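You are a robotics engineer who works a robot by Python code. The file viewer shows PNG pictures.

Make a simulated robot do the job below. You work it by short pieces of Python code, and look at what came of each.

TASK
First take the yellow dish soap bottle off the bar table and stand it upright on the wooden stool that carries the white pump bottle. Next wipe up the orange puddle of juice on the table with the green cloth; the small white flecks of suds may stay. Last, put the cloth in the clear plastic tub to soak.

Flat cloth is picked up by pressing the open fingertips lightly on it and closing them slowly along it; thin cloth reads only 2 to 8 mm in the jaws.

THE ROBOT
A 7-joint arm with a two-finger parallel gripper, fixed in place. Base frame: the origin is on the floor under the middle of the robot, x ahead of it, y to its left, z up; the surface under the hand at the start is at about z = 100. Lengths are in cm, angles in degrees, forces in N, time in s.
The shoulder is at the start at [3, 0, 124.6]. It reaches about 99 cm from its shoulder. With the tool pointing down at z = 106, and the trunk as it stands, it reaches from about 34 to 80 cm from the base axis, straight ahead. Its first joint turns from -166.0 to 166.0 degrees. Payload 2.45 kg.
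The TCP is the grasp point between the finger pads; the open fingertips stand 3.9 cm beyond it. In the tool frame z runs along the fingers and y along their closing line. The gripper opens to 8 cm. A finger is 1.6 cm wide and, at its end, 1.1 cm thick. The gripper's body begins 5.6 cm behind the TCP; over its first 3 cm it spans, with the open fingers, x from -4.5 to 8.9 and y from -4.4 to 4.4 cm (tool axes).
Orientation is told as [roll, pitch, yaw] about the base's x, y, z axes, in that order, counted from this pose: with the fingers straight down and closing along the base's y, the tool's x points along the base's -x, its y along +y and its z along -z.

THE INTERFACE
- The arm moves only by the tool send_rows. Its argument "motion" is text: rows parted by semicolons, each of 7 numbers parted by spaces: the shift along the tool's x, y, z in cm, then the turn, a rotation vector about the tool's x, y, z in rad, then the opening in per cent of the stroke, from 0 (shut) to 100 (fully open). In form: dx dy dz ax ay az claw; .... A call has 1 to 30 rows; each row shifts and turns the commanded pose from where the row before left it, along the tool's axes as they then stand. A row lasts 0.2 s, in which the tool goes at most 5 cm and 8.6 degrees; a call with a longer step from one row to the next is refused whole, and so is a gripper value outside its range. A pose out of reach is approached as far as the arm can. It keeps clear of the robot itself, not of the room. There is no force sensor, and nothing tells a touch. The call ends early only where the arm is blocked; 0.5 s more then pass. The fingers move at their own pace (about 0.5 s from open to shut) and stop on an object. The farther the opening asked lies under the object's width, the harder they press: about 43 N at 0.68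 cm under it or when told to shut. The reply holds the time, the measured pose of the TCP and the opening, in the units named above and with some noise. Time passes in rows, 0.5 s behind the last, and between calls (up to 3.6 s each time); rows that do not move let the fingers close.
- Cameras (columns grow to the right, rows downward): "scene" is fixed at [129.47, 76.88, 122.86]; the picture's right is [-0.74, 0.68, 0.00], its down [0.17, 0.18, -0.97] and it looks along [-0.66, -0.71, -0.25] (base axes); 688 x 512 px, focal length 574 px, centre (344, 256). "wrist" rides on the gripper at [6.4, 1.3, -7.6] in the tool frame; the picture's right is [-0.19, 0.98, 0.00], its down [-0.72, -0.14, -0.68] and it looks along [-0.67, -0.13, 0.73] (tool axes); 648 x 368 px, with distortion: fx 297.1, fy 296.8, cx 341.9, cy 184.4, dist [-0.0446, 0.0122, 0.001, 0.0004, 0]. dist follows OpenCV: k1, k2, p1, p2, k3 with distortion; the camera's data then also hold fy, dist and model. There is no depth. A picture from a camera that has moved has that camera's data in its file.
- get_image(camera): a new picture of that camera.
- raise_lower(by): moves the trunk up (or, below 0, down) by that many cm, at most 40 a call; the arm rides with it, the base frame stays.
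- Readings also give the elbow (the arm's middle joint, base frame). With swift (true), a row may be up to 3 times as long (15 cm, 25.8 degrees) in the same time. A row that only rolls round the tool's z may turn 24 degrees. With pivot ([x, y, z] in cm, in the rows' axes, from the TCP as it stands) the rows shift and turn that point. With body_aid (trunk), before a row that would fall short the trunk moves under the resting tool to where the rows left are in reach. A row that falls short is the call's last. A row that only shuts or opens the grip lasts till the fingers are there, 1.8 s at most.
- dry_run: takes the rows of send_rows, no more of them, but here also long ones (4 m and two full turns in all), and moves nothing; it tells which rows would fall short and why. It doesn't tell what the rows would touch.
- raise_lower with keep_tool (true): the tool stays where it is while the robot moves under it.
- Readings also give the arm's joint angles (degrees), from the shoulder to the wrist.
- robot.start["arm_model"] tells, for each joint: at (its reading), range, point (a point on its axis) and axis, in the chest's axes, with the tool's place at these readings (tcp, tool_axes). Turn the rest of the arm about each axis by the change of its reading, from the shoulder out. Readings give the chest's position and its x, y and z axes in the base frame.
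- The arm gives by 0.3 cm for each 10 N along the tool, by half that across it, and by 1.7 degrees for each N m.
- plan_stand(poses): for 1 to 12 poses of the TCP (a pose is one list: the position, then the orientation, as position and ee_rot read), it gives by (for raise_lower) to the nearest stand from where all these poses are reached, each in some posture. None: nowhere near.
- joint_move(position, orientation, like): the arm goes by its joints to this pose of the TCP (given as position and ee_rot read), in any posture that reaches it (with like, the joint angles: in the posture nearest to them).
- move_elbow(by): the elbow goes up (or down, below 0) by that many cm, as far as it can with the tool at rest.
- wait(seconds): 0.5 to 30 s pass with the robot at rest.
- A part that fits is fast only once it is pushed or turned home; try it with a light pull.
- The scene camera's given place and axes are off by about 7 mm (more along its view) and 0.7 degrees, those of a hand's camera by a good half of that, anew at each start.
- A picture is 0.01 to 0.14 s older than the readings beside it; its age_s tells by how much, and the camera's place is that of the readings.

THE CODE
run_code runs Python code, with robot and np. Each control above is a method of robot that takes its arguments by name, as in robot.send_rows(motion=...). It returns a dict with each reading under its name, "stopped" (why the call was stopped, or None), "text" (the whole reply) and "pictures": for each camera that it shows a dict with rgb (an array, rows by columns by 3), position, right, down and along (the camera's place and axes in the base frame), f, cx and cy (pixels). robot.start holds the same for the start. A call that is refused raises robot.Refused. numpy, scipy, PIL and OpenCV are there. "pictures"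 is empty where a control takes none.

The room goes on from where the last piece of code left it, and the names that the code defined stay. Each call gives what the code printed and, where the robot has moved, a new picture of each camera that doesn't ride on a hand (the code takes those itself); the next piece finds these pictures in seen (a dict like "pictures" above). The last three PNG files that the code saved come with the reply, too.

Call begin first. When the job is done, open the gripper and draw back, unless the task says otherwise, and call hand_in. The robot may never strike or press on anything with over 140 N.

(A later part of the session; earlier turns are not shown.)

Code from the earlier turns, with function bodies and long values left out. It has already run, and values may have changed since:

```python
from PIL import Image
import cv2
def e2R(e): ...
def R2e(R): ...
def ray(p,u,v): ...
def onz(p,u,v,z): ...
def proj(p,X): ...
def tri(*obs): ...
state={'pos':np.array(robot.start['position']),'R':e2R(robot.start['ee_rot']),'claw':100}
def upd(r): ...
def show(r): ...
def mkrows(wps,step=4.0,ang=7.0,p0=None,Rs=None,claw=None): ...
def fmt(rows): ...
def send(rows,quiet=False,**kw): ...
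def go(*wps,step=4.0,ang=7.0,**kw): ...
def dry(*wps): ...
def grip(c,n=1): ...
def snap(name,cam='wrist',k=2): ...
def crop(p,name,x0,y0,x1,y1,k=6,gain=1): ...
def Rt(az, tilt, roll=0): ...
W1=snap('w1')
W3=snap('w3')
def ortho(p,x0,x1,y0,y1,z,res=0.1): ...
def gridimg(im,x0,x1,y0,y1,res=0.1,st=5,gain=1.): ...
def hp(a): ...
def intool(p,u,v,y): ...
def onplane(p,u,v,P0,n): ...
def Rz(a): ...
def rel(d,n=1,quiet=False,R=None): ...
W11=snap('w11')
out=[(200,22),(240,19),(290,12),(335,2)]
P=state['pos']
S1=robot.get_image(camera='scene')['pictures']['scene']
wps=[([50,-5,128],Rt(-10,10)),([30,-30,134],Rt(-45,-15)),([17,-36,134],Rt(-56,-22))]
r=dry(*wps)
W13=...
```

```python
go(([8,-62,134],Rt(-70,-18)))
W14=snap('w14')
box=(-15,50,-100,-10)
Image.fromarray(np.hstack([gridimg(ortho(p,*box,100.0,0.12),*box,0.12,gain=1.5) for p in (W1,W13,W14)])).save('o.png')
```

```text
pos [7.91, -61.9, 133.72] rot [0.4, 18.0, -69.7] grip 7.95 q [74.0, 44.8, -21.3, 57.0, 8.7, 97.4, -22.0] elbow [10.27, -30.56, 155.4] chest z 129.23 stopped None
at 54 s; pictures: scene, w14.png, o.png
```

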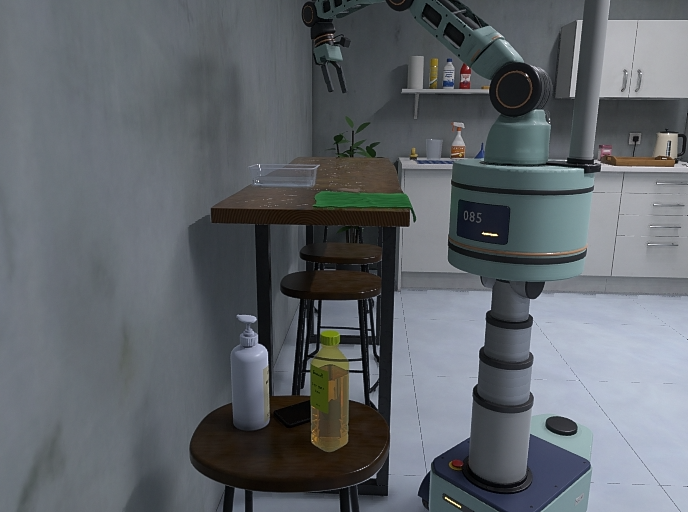

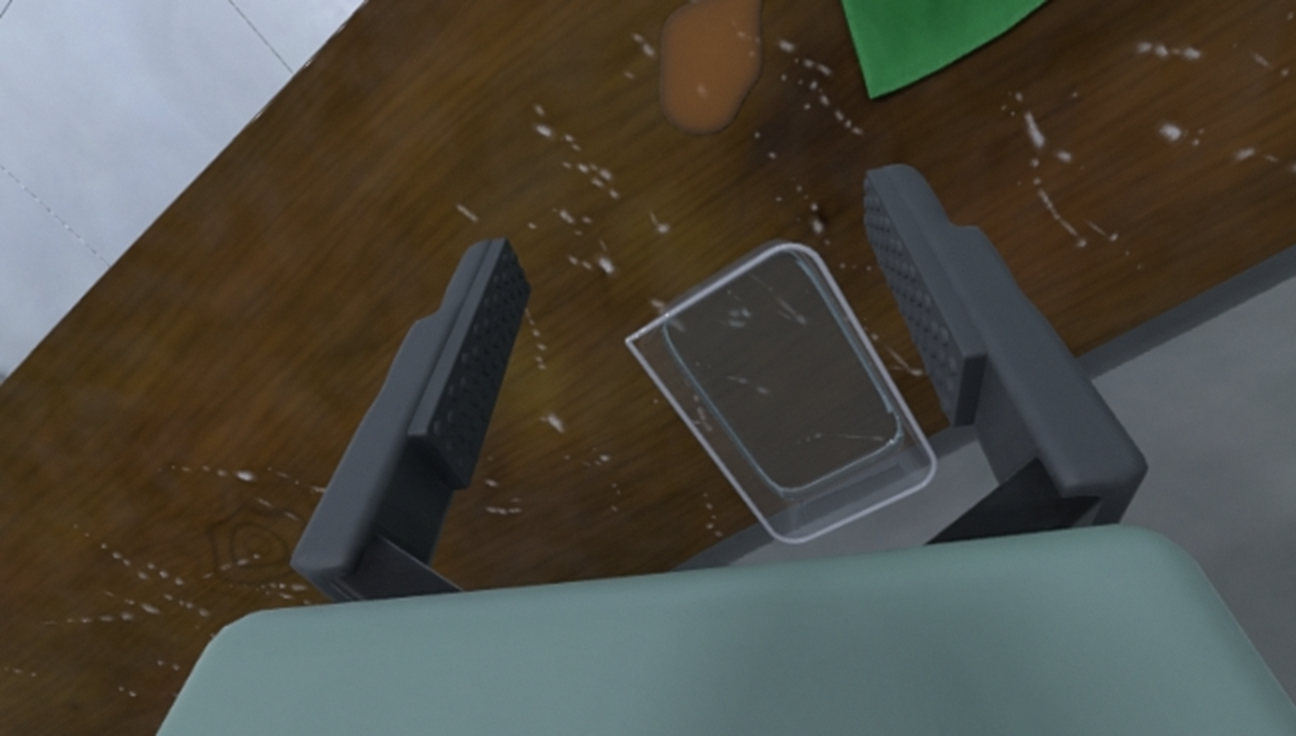

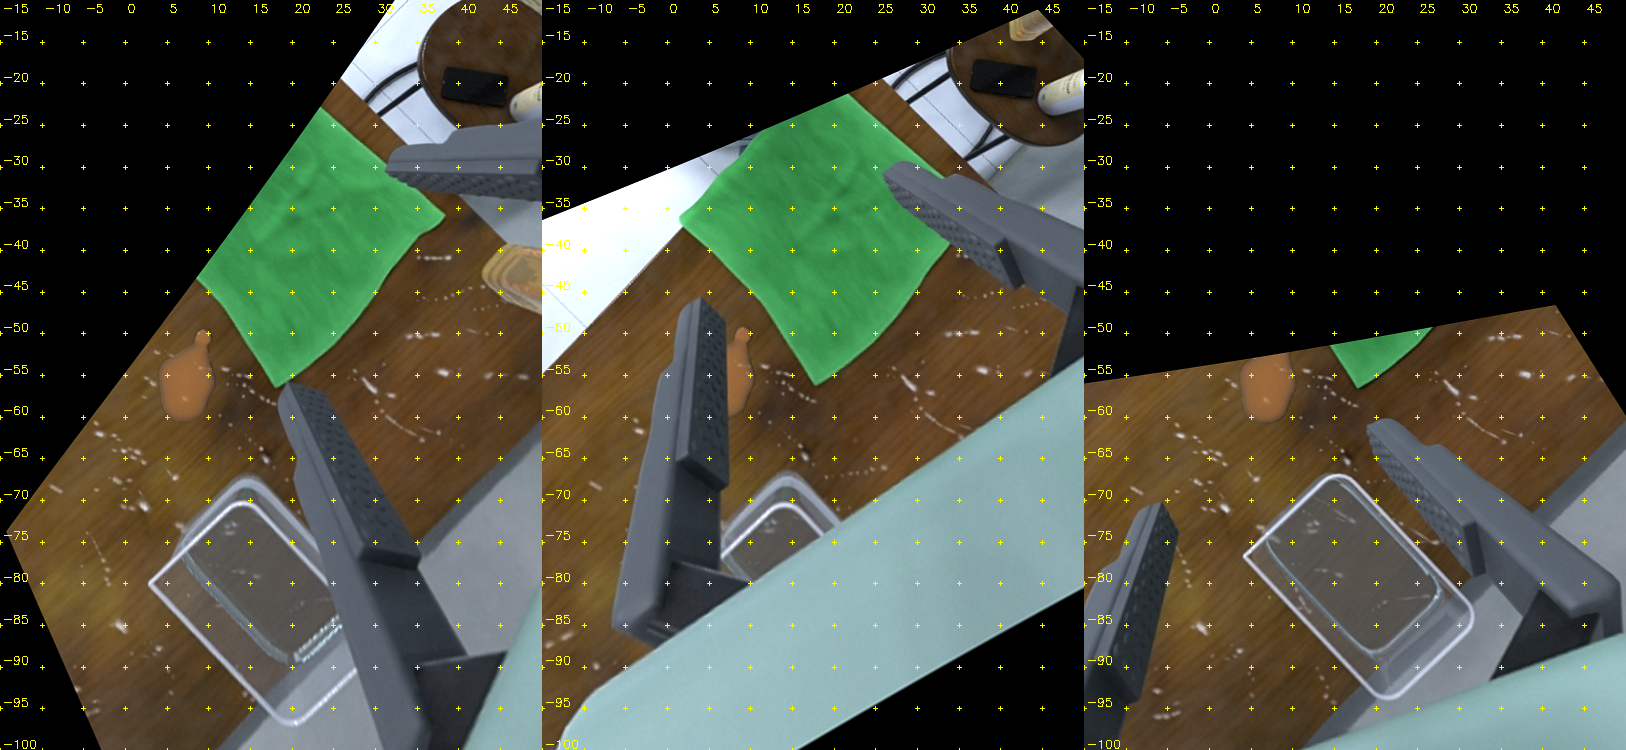

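```python
Rc=Rt(-45,0);C=np.array([18.7,-36.2,0])
wps=[([14,-48,125],Rt(-58,0)),(C+[0,0,110],Rc)]
r=dry(*wps,(C+[0,0,103.5],Rc))
if 'every row' in r['text']:
    go(*wps)
    ims=[]
    for c in (100,50,0):
        grip(c,4)
        w=robot.get_image(camera='wrist')['pictures']['wrist'];S=robot.get_image(camera='scene')['pictures']['scene']
        ims.append((w['rgb'],cv2.resize(S['rgb'][130:222,290:452],None,fx=4,fy=4,interpolation=cv2.INTER_CUBIC)))
    Image.fromarray(np.vstack([np.hstack(a) for a in ims])).save('g.png')
    grip(100,4)
```

```text
every row is in reach
pos [19.06, -36.46, 109.89] rot [-0.6, 0.1, -45.2] grip 7.95 q [56.8, 27.5, -10.4, 130.8, 11.3, 22.3, -31.3] elbow [14.69, -18.9, 163.38] chest z 129.27 stopped None
pos [19.09, -36.5, 109.91] rot [-0.6, 0.1, -45.2] grip 7.95 q [56.9, 27.5, -10.3, 130.8, 11.3, 22.4, -31.3] elbow [14.62, -19.1, 163.65] chest z 129.27 stopped None
pos [19.07, -36.46, 109.94] rot [-0.6, 0.1, -45.2] grip 3.99 q [56.9, 27.4, -10.3, 130.9, 11.3, 22.4, -31.3] elbow [14.48, -19.16, 163.33] chest z 129.27 stopped None
pos [19.09, -36.47, 109.9] rot [-0.6, 0.1, -45.2] grip 0.01 q [56.9, 27.5, -10.3, 130.8, 11.3, 22.4, -31.3] elbow [14.35, -19.19, 163.38] chest z 129.27 stopped None
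pos [19.1, -36.44, 109.89] rot [-0.6, 0.2, -45.2] grip 7.99 q [56.8, 27.5, -10.4, 130.8, 11.2, 22.4, -31.2] elbow [14.48, -19.24, 163.1] chest z 129.27 stopped None
at 62 s; pictures: scene, g.png
```

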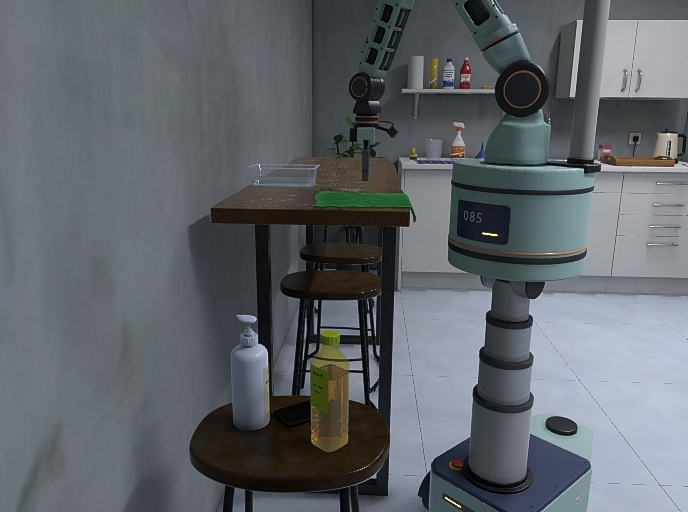

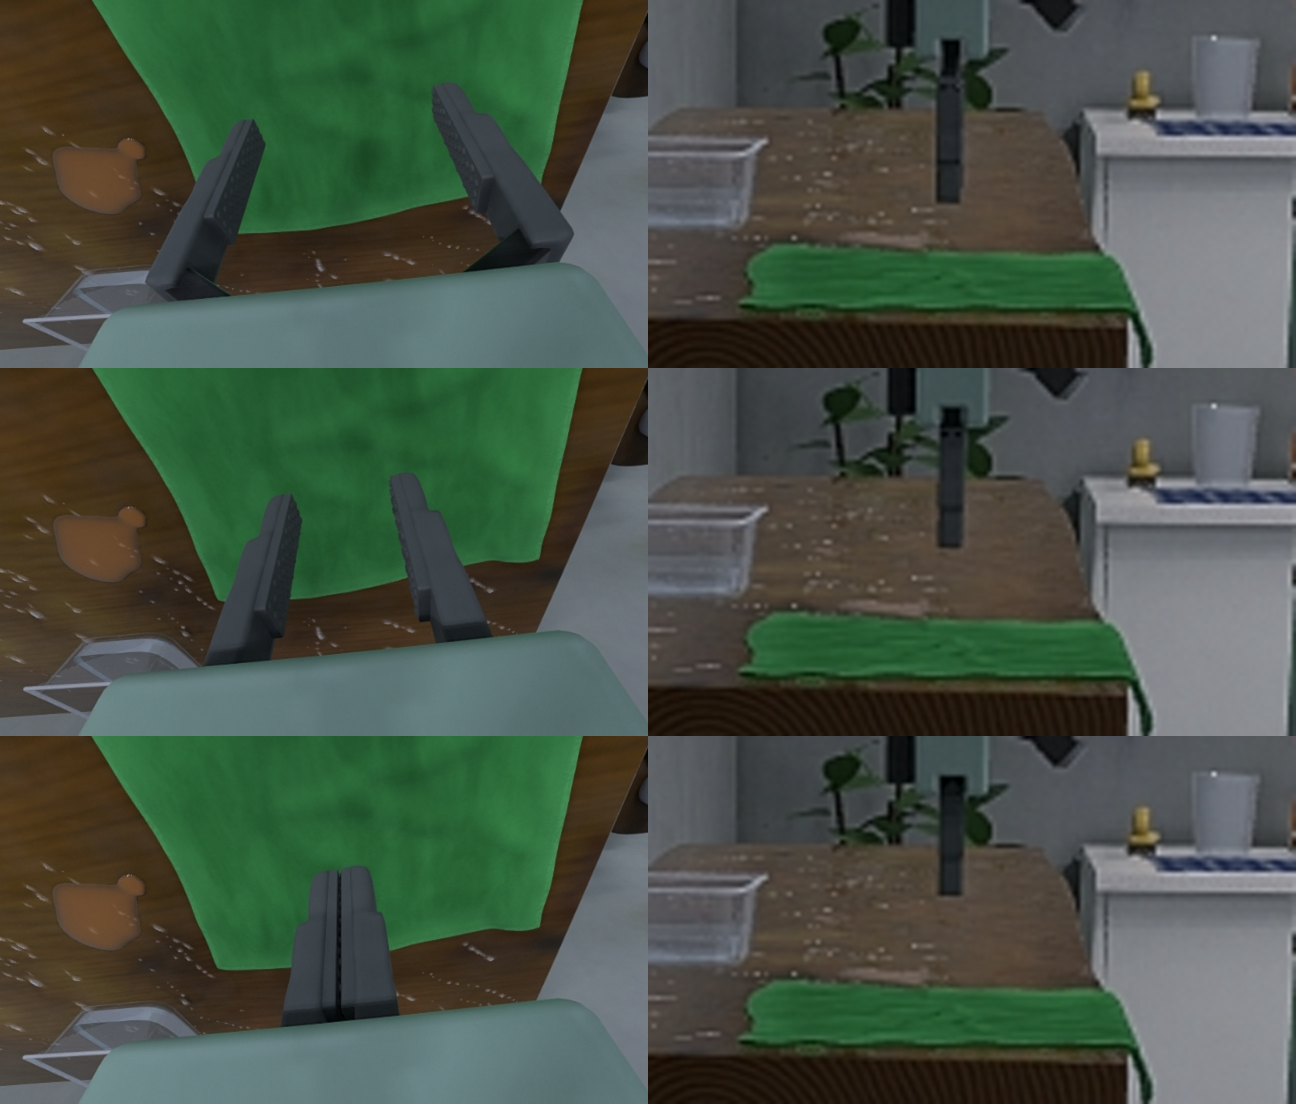

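```python
G={}
for c in (100,80,60,40,20,0):
    r=send([[0,0,0,0,0,0,c]]*4,quiet=True);state['claw']=c
    w=robot.get_image(camera='wrist')['pictures']['wrist'];S=robot.get_image(camera='scene')['pictures']['scene']
    G[c]=(r['grip_width'],w,S,state['pos'].copy(),state['R'].copy())
for c,(gw,w,S,P,R) in G.items():
    a=w['rgb'].astype(int); m=((a[...,1]-a[...,0])<14)&(np.abs(a[...,2]-a[...,0])<25)&(a[...,2]>=a[...,0])
    m[:70]=0;m[200:]=0;m[:,:200]=0;m[:,500:]=0
    m=cv2.morphologyEx(m.astype(np.uint8),cv2.MORPH_OPEN,np.ones((3,3)))
    out=[]
    for sl,off in ((m[:,:340],0),(m[:,341:],341)):
        ys,xs=np.nonzero(sl);v=ys.min();u=xs[ys<=v+1].mean()+off
        o,d=ray(w,u,v);o=R.T@(o-P);d=R.T@d;out.append(o+d*(0.8-o[0])/d[0])
    col=S['rgb'][160:190,364:368].astype(float).mean(1)
    print(c,gw,out,(col[:,0]-col[:,2]).round(0)[4:24])
grip(100,4)
```

```text
100 7.99 [array([ 0.8 , -3.78,  3.25]), array([0.8 , 4.56, 3.34])] [-9. -8. -8. -8. -8. -7. -7. -7. -8. -7. -7. -7. -7. -7. -6. -2.  6. 16. 22. 22.]
80 6.41 [array([ 0.8, -3.2,  2.9]), array([0.8 , 3.65, 2.95])] [-8. -8. -8. -7. -7. -7. -7. -7. -8. -8. -8. -8. -6.  1. 11. 19. 22. 24. 23. 22.]
60 4.8 [array([ 0.8 , -2.46,  2.44]), array([0.8 , 2.89, 2.51])] [-7. -7. -6. -6. -6. -6. -6. -6. -6. -6. -4.  1. 11. 19. 22. 22. 22. 23. 23. 22.]
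40 3.2 [array([ 0.8 , -1.77,  1.99]), array([0.8 , 2.14, 2.  ])] [-7. -7. -7. -7. -7. -7. -7. -6. -4.  5. 16. 24. 26. 24. 24. 23. 23. 23. 22. 22.]
20 1.62 [array([ 0.8 , -1.01,  1.55]), array([0.8 , 1.4 , 1.54])] [-6. -7. -7. -7. -6. -7. -4.  4. 14. 22. 25. 27. 26. 24. 23. 22. 22. 23. 22. 22.]
0 0.01 [array([ 0.8 , -0.24,  1.13]), array([0.8 , 0.67, 1.12])] [-6. -6. -6. -6. -4.  3. 13. 20. 23. 25. 26. 27. 26. 25. 24. 24. 23. 23. 22. 22.]
pos [19.12, -36.36, 109.96] rot [0.0, 0.3, -45.2] grip 7.97 q [57.4, 27.6, -10.0, 130.5, 11.5, 22.9, -31.7] elbow [14.37, -18.98, 163.46] chest z 129.27 stopped None
at 72 s; pictures: scene
```

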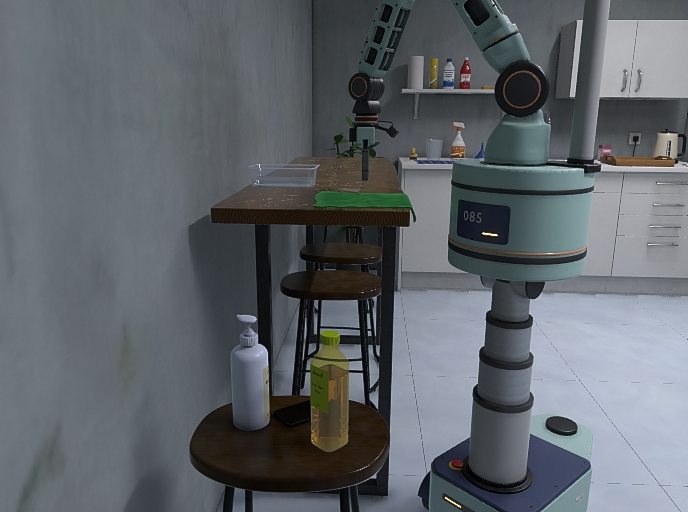

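```python
def touch(zstart,step=0.15,n=12,lag=0.22):
    go(([state['pos'][0],state['pos'][1],zstart],Rc),step=1.5,quiet=True)
    r=robot.wait(seconds=0.5);upd(r)
    zc=state['pos'][2];log=[]
    for i in range(n):
        r=rel([0,0,-step],quiet=True);zc-=step;log.append((round(zc,2),r['position'][2]))
        if r['position'][2]-zc>lag:break
    print(log);show(r);return zc
grip(0,4)
zc=touch(102.7)
rel([0,0,5],n=3)
grip(100,4)
zc=touch(104.9)
W15=snap('w15')
```

```text
pos [19.12, -36.32, 109.95] rot [0.0, 0.3, -45.2] grip 0.03 q [57.4, 27.6, -10.0, 130.5, 11.5, 22.9, -31.6] elbow [14.37, -18.98, 163.46] chest z 129.27 stopped None
[(np.float64(102.67), 102.54), (np.float64(102.52), 102.46), (np.float64(102.37), 102.37), (np.float64(102.22), 102.16), (np.float64(102.07), 102.2), (np.float64(101.92), 101.99), (np.float64(101.77), 101.76), (np.float64(101.62), 101.77), (np.float64(101.47), 101.74)]
pos [18.82, -36.47, 101.74] rot [0.0, -0.1, -44.6] grip 0.03 q [63.0, 39.5, -4.1, 129.8, 14.2, 11.0, -35.4] elbow [15.68, -25.89, 158.09] chest z 129.28 stopped None
pos [18.75, -36.46, 106.51] rot [0.0, 0.0, -44.6] grip 0.03 q [60.7, 32.3, -7.0, 130.8, 12.8, 17.3, -34.1] elbow [14.85, -22.07, 161.51] chest z 129.27 stopped None
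pos [18.77, -36.47, 106.5] rot [0.0, 0.0, -44.6] grip 7.95 q [60.6, 32.3, -7.1, 130.7, 12.7, 17.4, -34.0] elbow [14.75, -21.85, 161.53] chest z 129.27 stopped None
[(np.float64(104.7), 104.72), (np.float64(104.55), 104.46), (np.float64(104.4), 104.44), (np.float64(104.25), 104.25), (np.float64(104.1), 104.16), (np.float64(103.95), 104.12), (np.float64(103.8), 104.04)]
pos [18.76, -36.41, 104.04] rot [-0.1, -0.1, -45.2] grip 7.93 q [61.5, 35.8, -5.7, 130.5, 13.7, 14.1, -34.1] elbow [15.44, -23.99, 159.86] chest z 129.28 stopped None
at 88 s; pictures: scene, w15.png
```

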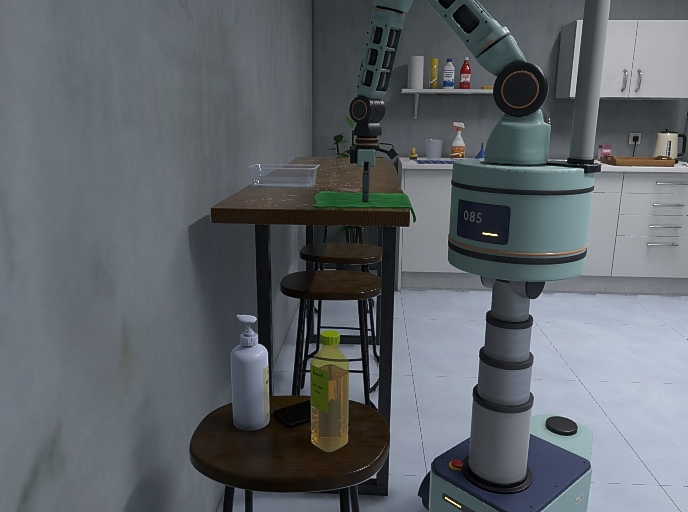

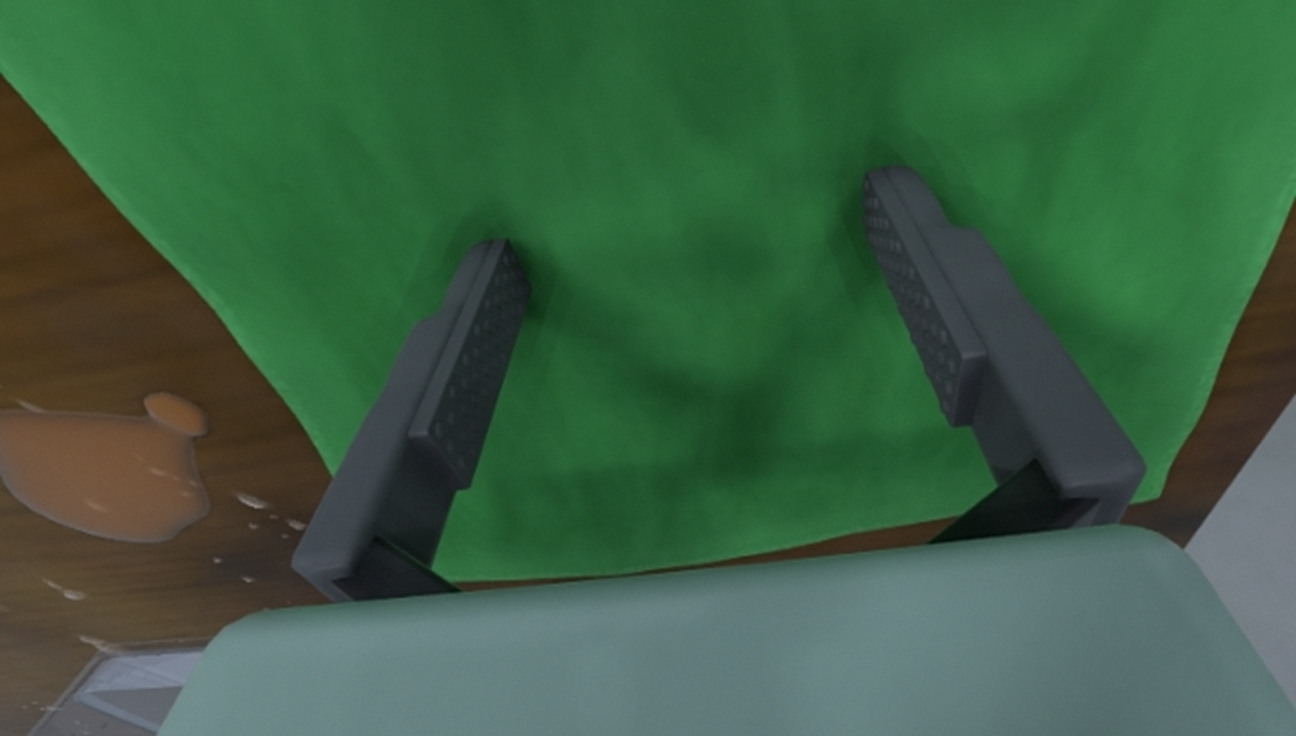

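```python
rows=[]
for i,c in enumerate(range(95,-1,-5)):
    rows.append([0,0,0 if i==0 else 0.1175,0,0,0,c])
rows+=[[0,0,0,0,0,0,0]]*3
send(rows);state['claw']=0
W16=snap('w16')
rel([0,0,5],n=5)
W17=snap('w17')
```

```text
pos [18.65, -36.41, 101.74] rot [-0.1, -0.4, -45.1] grip 0.0 q [63.3, 39.3, -3.9, 130.2, 14.1, 10.5, -34.9] elbow [15.69, -26.07, 158.23] chest z 129.27 stopped None
pos [18.79, -36.54, 106.48] rot [0.0, -0.3, -45.1] grip 0.0 q [60.6, 32.1, -6.9, 130.9, 12.7, 17.3, -33.4] elbow [15.2, -22.0, 161.61] chest z 129.27 stopped None
at 94 s; pictures: scene, w16.png, w17.png
```

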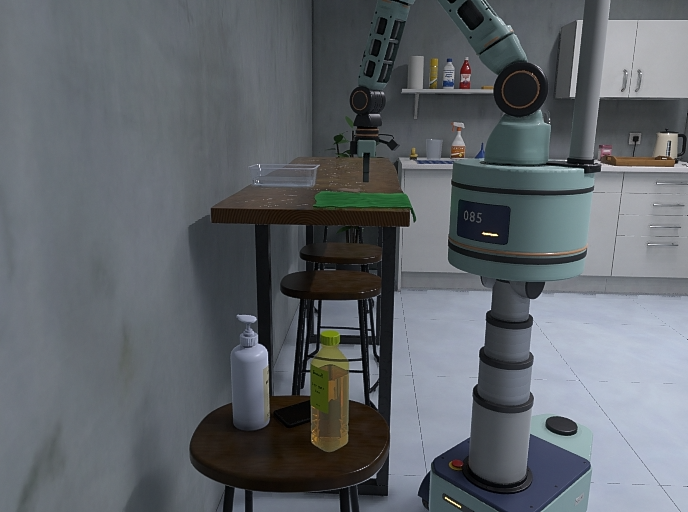

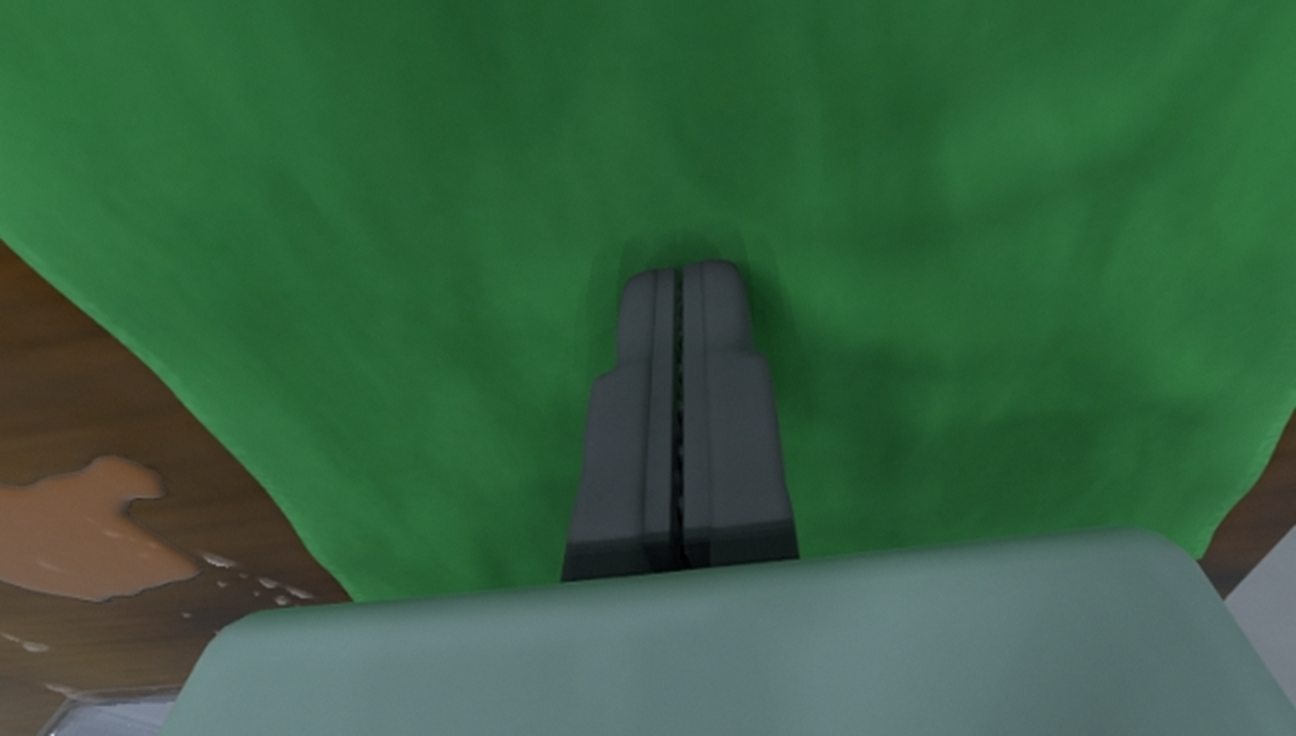

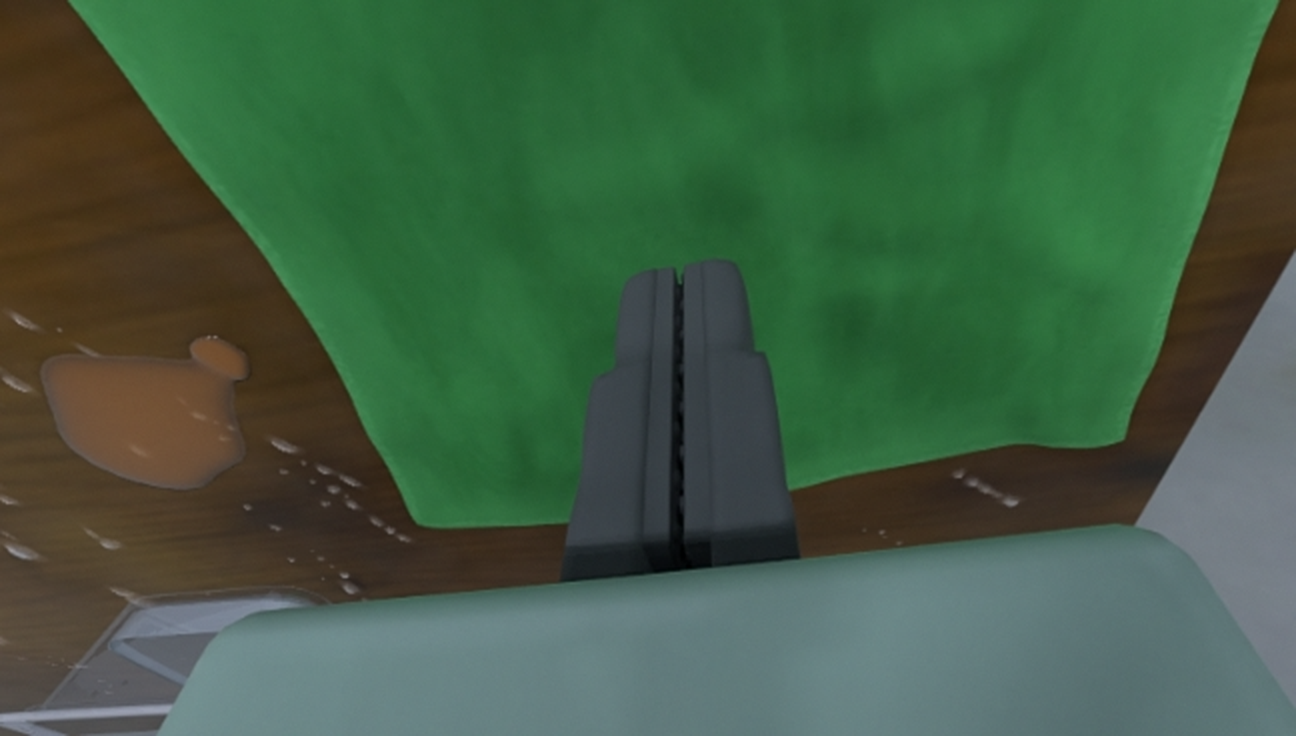

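```python
grip(100,4)
go(([18.7,-36.4,104.8],Rc),step=1,quiet=True)
r=robot.wait(seconds=0.5);upd(r)
zc=state['pos'][2]
rel([0,0,103.55-zc],n=4);zc=103.55
ims=[robot.get_image(camera='wrist')['pictures']['wrist']['rgb']]
c=100
for k in range(2):
    rows=[]
    for i in range(4):
        c-=5;rows+=[[0,0,0.06,0,0,0,c],[0,0,0.0575,0,0,0,c]];zc-=0.1175
    r=send(rows);state['claw']=c;print(zc)
    ims.append(robot.get_image(camera='wrist')['pictures']['wrist']['rgb'])
Image.fromarray(np.clip(np.vstack(ims)*1.4,0,255).astype(np.uint8)).resize((972,1656),Image.LANCZOS).save('g.png')
```

```text
pos [18.78, -36.5, 106.49] rot [0.0, -0.2, -45.1] grip 7.98 q [60.5, 32.1, -7.0, 130.9, 12.6, 17.4, -33.4] elbow [15.2, -22.0, 161.61] chest z 129.27 stopped None
pos [18.79, -36.31, 104.0] rot [-0.1, -0.4, -45.0] grip 7.96 q [61.9, 35.9, -5.2, 130.6, 13.4, 13.7, -34.1] elbow [15.6, -24.03, 159.65] chest z 129.19 stopped None
pos [18.77, -36.39, 103.54] rot [0.0, -0.1, -45.0] grip 6.16 q [62.1, 36.7, -5.1, 130.3, 13.3, 13.4, -34.2] elbow [15.31, -24.35, 159.3] chest z 129.17 stopped None
103.07999999999997
pos [18.74, -36.34, 103.01] rot [-0.1, -0.2, -44.8] grip 4.56 q [62.4, 37.3, -4.6, 130.6, 13.5, 12.2, -34.4] elbow [15.45, -24.24, 159.42] chest z 129.16 stopped None
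102.60999999999994
at 136 s; pictures: scene, g.png
```

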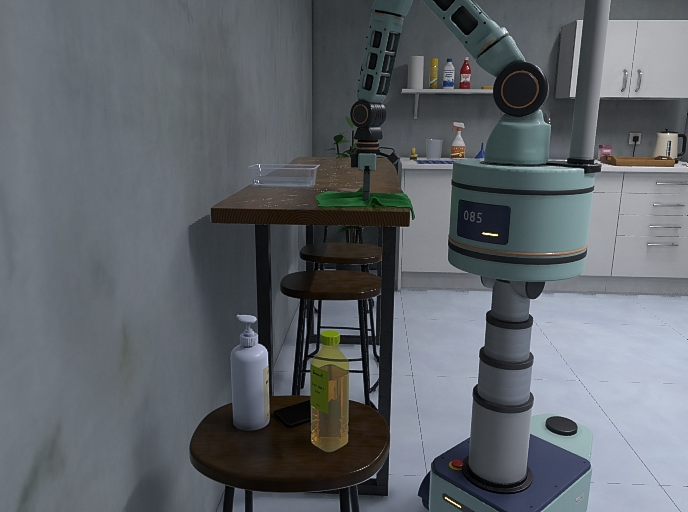

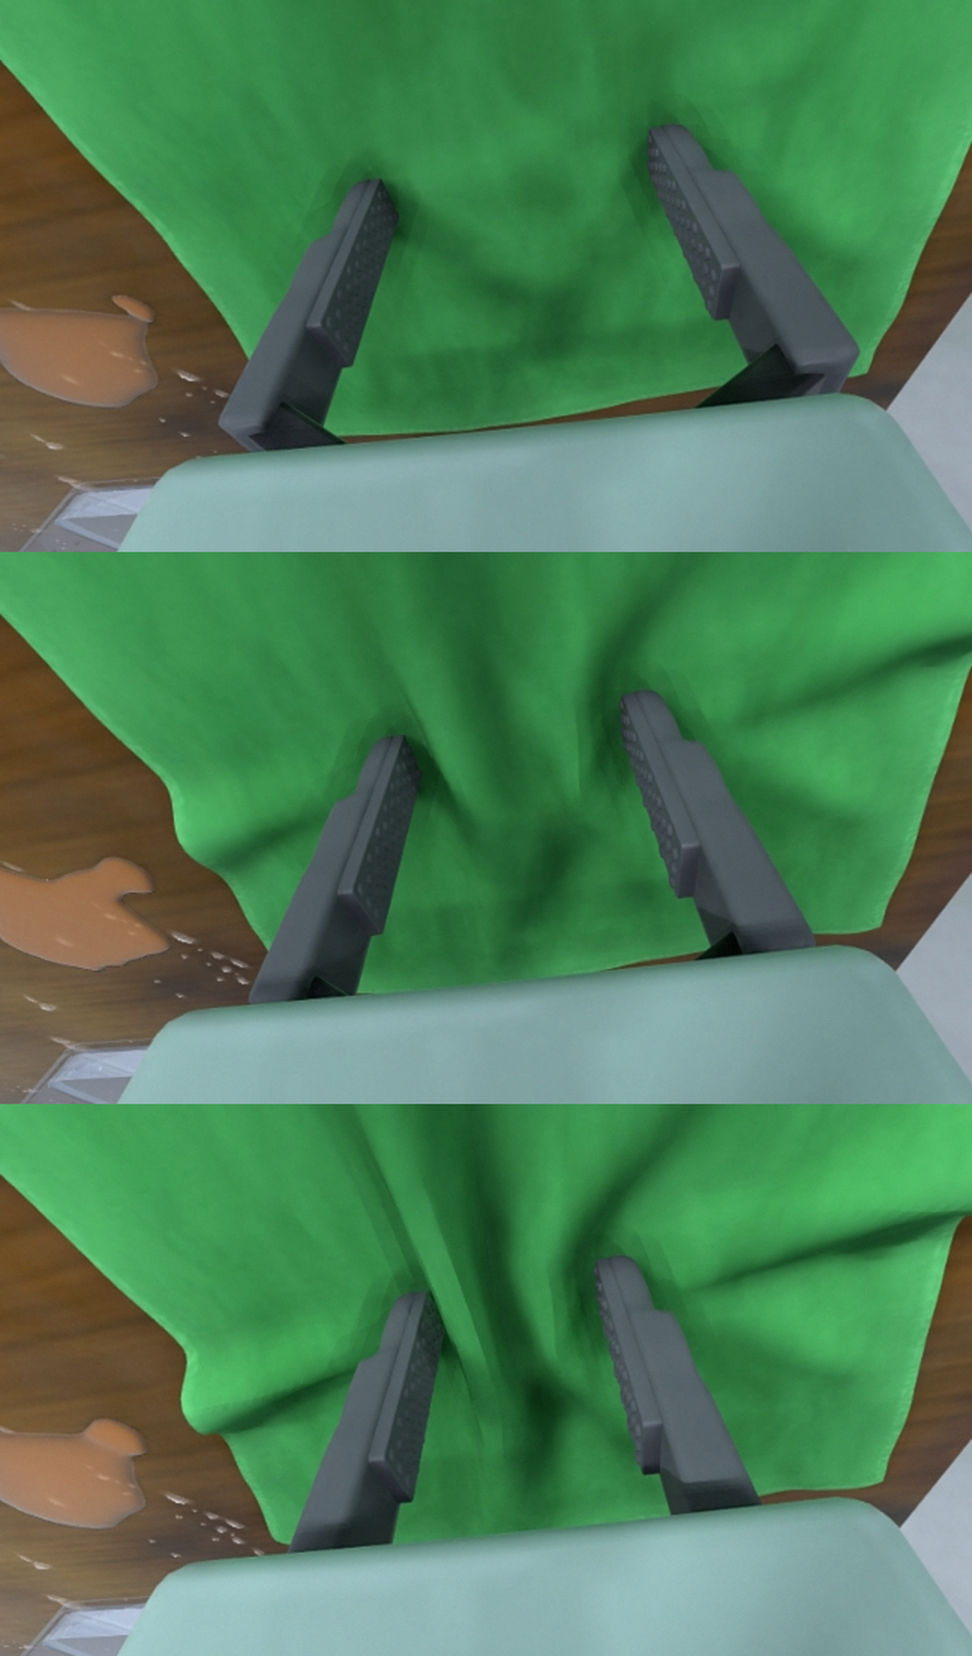

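```python
print(c,zc,state['claw'],state['pos'])
ims=[]
for k in range(3):
    rows=[]
    for i in range(4):
        c-=5;dz=0.1175 if c>=10 else 0.04
        rows+=[[0,0,dz/2,0,0,0,c],[0,0,dz/2,0,0,0,c]];zc-=dz
    if c==0: rows+=[[0,0,0,0,0,0,0]]*2
    r=send(rows);state['claw']=c;print(zc)
    ims.append(robot.get_image(camera='wrist')['pictures']['wrist']['rgb'])
Image.fromarray(np.clip(np.vstack(ims)*1.4,0,255).astype(np.uint8)).resize((972,1656),Image.LANCZOS).save('g.png')
```

```text
60 102.60999999999994 60 [ 18.74 -36.34 103.01]
pos [18.81, -36.25, 102.51] rot [0.0, 0.2, -44.9] grip 3.01 q [62.3, 38.1, -4.7, 130.1, 13.4, 12.4, -34.3] elbow [15.87, -25.54, 158.56] chest z 129.16 stopped None
102.13999999999992
pos [18.71, -36.39, 102.11] rot [-0.1, -0.2, -45.2] grip 1.39 q [63.1, 38.8, -4.1, 130.3, 13.7, 11.1, -34.4] elbow [15.71, -25.5, 158.41] chest z 129.17 stopped None
101.66999999999989
pos [18.69, -36.26, 101.71] rot [0.0, -0.1, -45.2] grip 0.46 q [62.8, 39.2, -4.3, 130.0, 13.6, 11.2, -34.3] elbow [15.91, -25.62, 158.14] chest z 129.17 stopped None
101.35499999999986
at 185 s; pictures: scene, g.png
```

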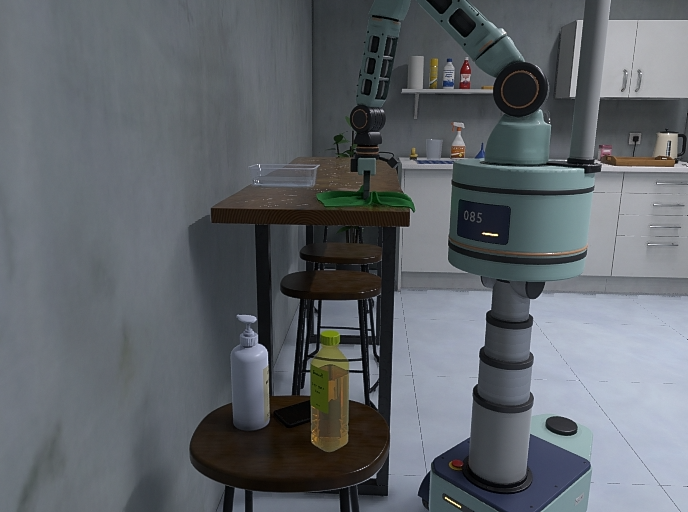

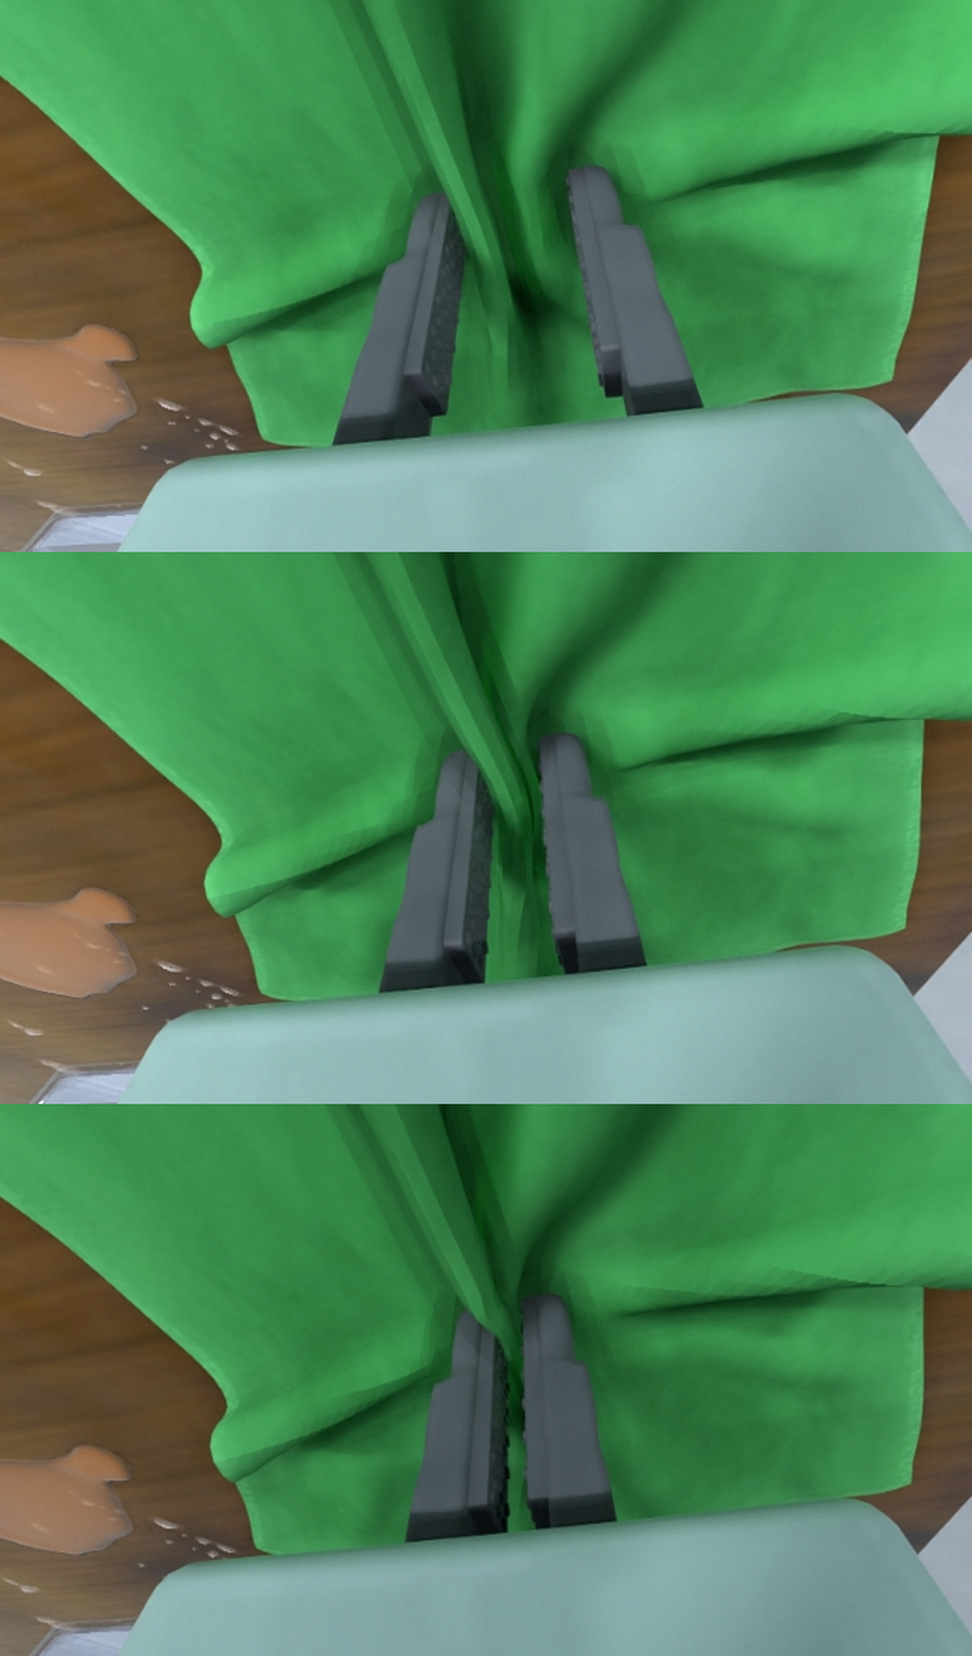

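```python
rel([0,0,4],n=5)
go(([19,-41,114],Rc),([17,-45,126],Rc),step=2)
W18=snap('w18')
S=robot.get_image(camera='scene')['pictures']['scene'];crop(S,'sc',220,40,460,240,k=4,gain=1.4)
```

```text
pos [18.77, -36.31, 105.22] rot [0.0, 0.0, -45.2] grip 0.54 q [61.1, 34.0, -6.3, 130.8, 12.7, 15.7, -33.4] elbow [15.25, -22.77, 160.57] chest z 129.13 stopped None
pos [17.02, -45.1, 125.97] rot [0.0, 0.0, -45.2] grip 0.54 q [60.4, 17.3, -14.4, 112.2, 5.3, 51.2, -32.4] elbow [9.9, -14.19, 166.87] chest z 129.13 stopped None
at 191 s; pictures: scene, w18.png, sc.png
```

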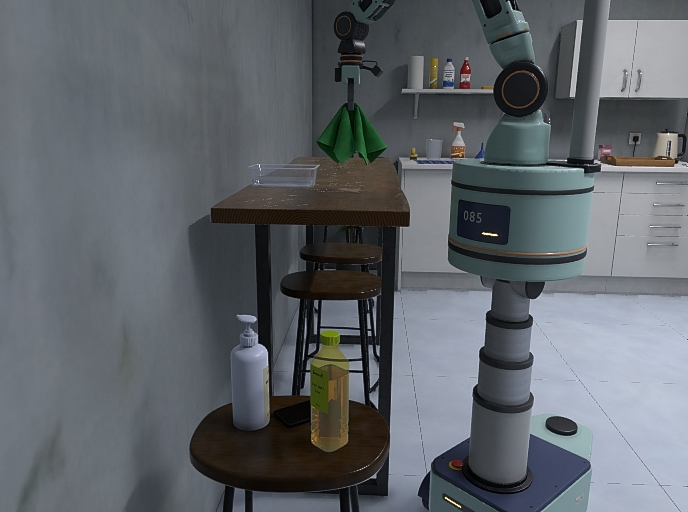

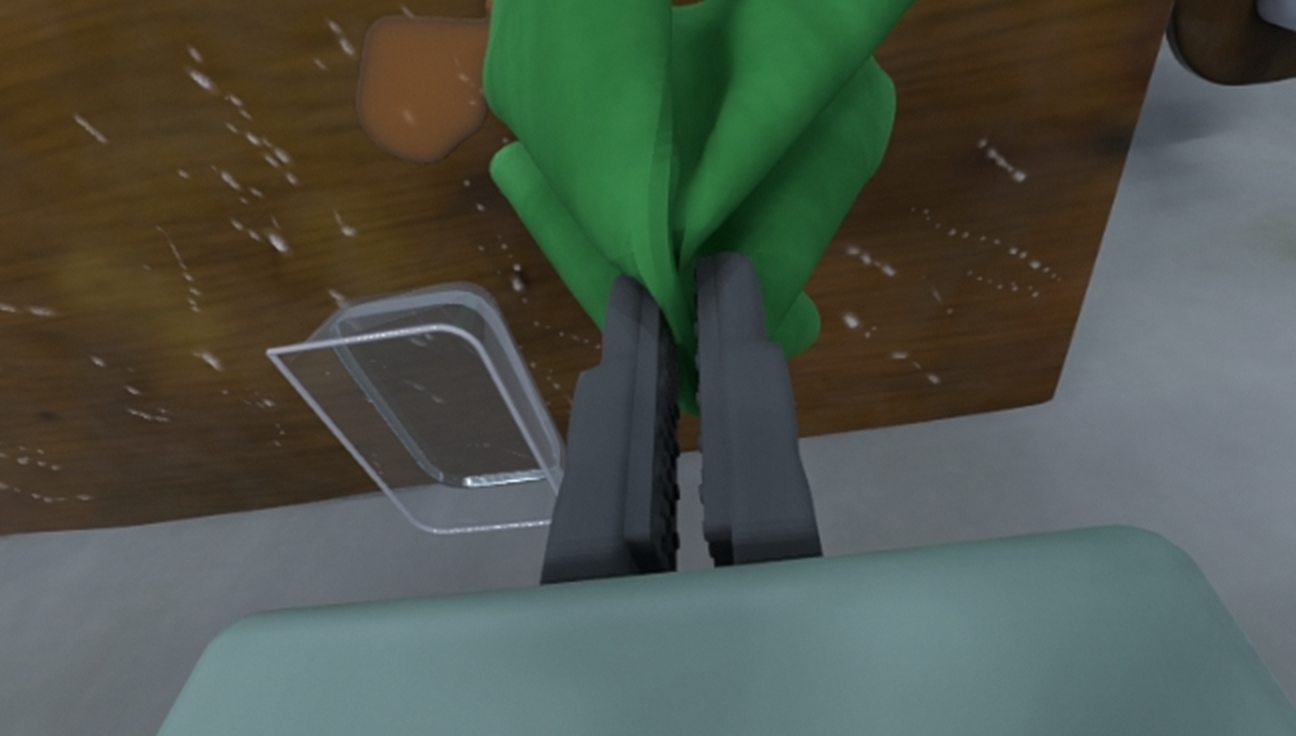

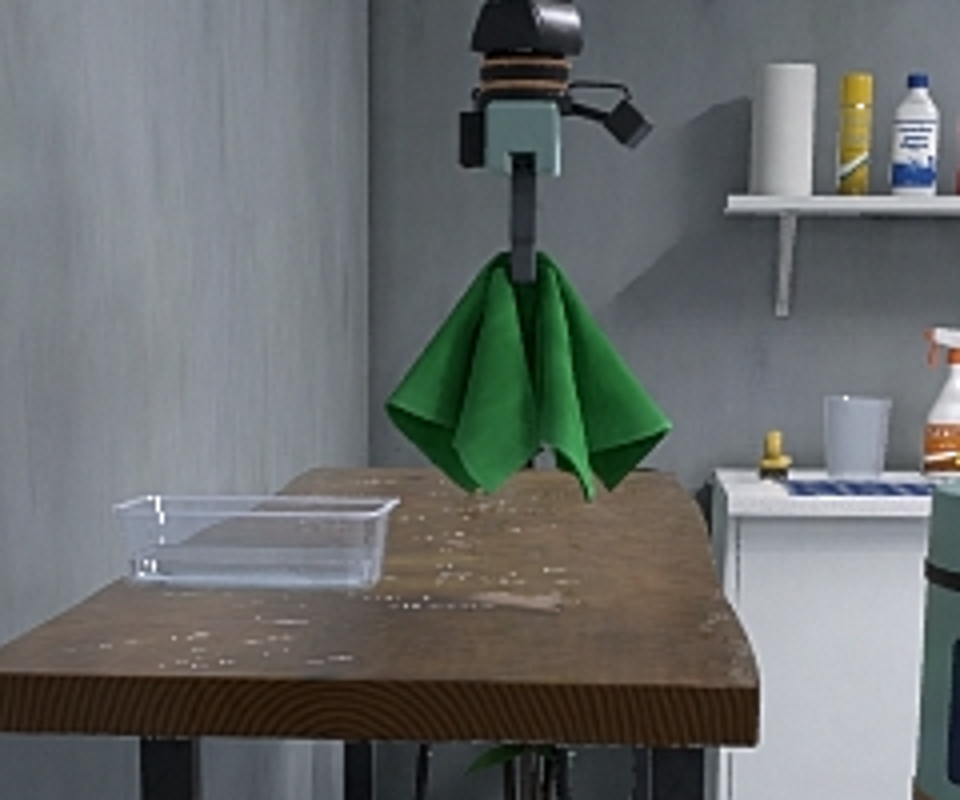

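```python
av=np.array([0.695,0.719,0]);nv=np.array([0.719,-0.695,0])
def T(a,n,z):return a*av+n*nv+np.array([0,0,z])
for X in [(7.5,-56.5,0),(9.3,-50.6,0),(4.3,-57,0),(7,-60.5,0),(10.6,-56,0),(14.5,-66.5,0),(5.06,-74.07,0)]:print(X,round(av@X,1),round(nv@X,1))
go((T(-22,43,120),Rc),(T(-28,43,106),Rc),step=1.5)
zc=touch(103.4,step=0.2,n=11,lag=0.25)
W19=snap('w19')
S=robot.get_image(camera='scene')['pictures']['scene'];crop(S,'sc',220,100,460,240,k=4,gain=1.4)
```

```text
(7.5, -56.5, 0) -35.4 44.7
(9.3, -50.6, 0) -29.9 41.9
(4.3, -57, 0) -38.0 42.7
(7, -60.5, 0) -38.6 47.1
(10.6, -56, 0) -32.9 46.5
(14.5, -66.5, 0) -37.7 56.6
(5.06, -74.07, 0) -49.7 55.1
pos [11.57, -49.94, 106.06] rot [0.0, 0.1, -44.7] grip 0.54 q [72.7, 40.9, -9.5, 111.0, 12.8, 29.1, -46.4] elbow [10.93, -28.52, 157.64] chest z 129.13 stopped None
[(np.float64(103.16), 103.35), (np.float64(102.96), 103.07), (np.float64(102.76), 103.01)]
pos [11.58, -49.93, 103.01] rot [0.0, 0.1, -44.7] grip 0.54 q [73.6, 44.7, -8.4, 110.5, 13.4, 25.9, -47.0] elbow [11.28, -30.27, 155.5] chest z 129.13 stopped None
at 198 s; pictures: scene, w19.png, sc.png
```

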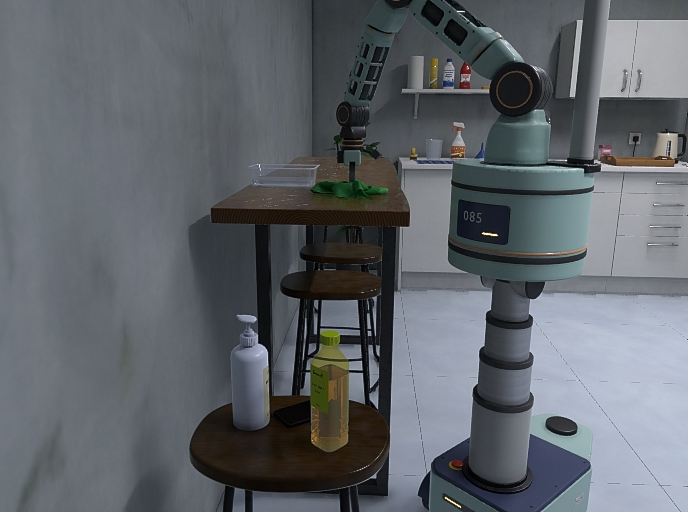

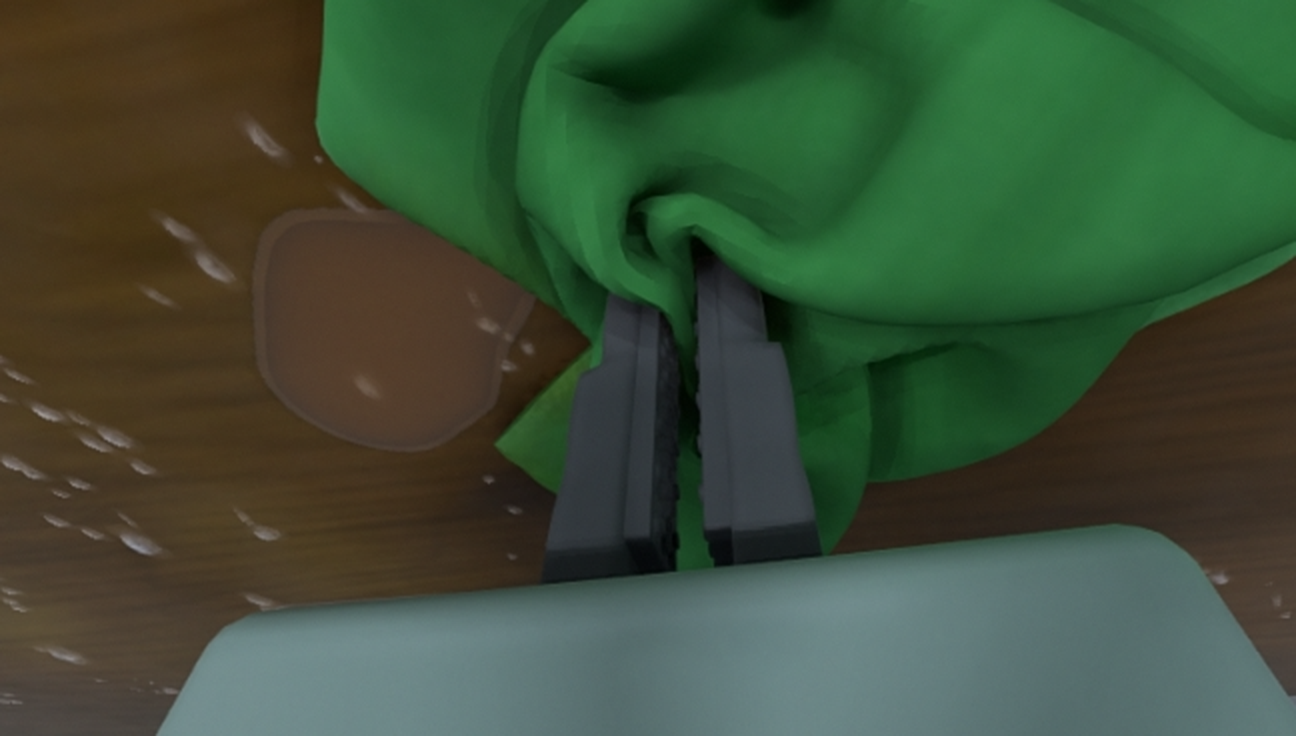

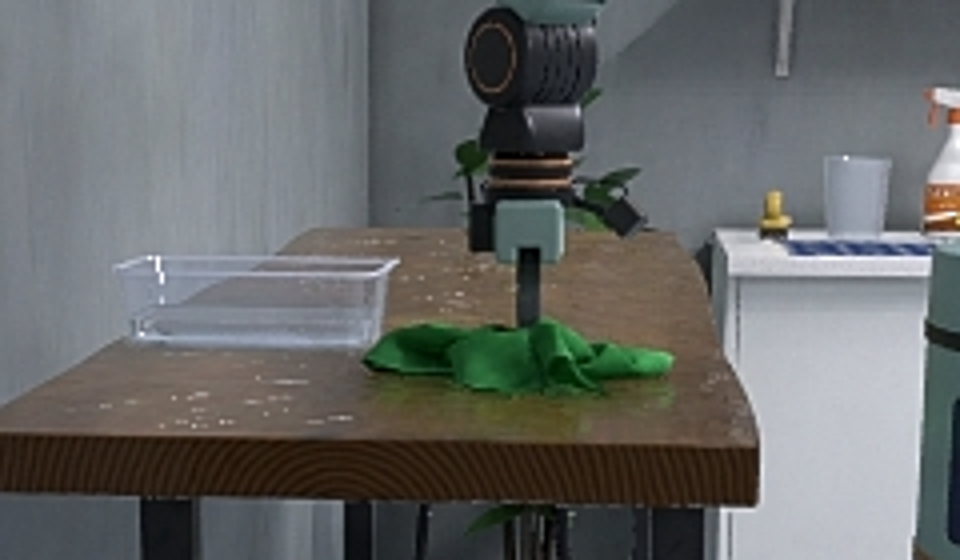

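```python
for i in range(4):
    r=rel([0,0,-0.2],quiet=True);zc-=0.2;print(round(zc,2),r['position'][2],r['grip_width'])
    if r['position'][2]-zc>0.4:break
def slide(pts,step=0.8):
    # level strokes: the commanded height stays as it is
    p=state['pos'].copy()
    return send(mkrows([(T(a,n,p[2]),None) for a,n in pts],step=step,p0=p,Rs=Rc))
slide([(-36,44),(-44,44)],step=0.7)
W20=snap('w20')
S=robot.get_image(camera='scene')['pictures']['scene'];crop(S,'sc',220,100,460,240,k=4,gain=1.4)
```

```text
102.56 102.75 0.54
102.36 102.61 0.54
102.16 102.52 0.48
101.96 102.49 0.48
pos [1.16, -62.05, 102.62] rot [0.0, -0.1, -44.6] grip 0.48 q [86.2, 55.2, -8.5, 85.8, 10.9, 39.8, -54.9] elbow [5.03, -35.43, 149.13] chest z 129.18 stopped None
at 206 s; pictures: scene, w20.png, sc.png
```

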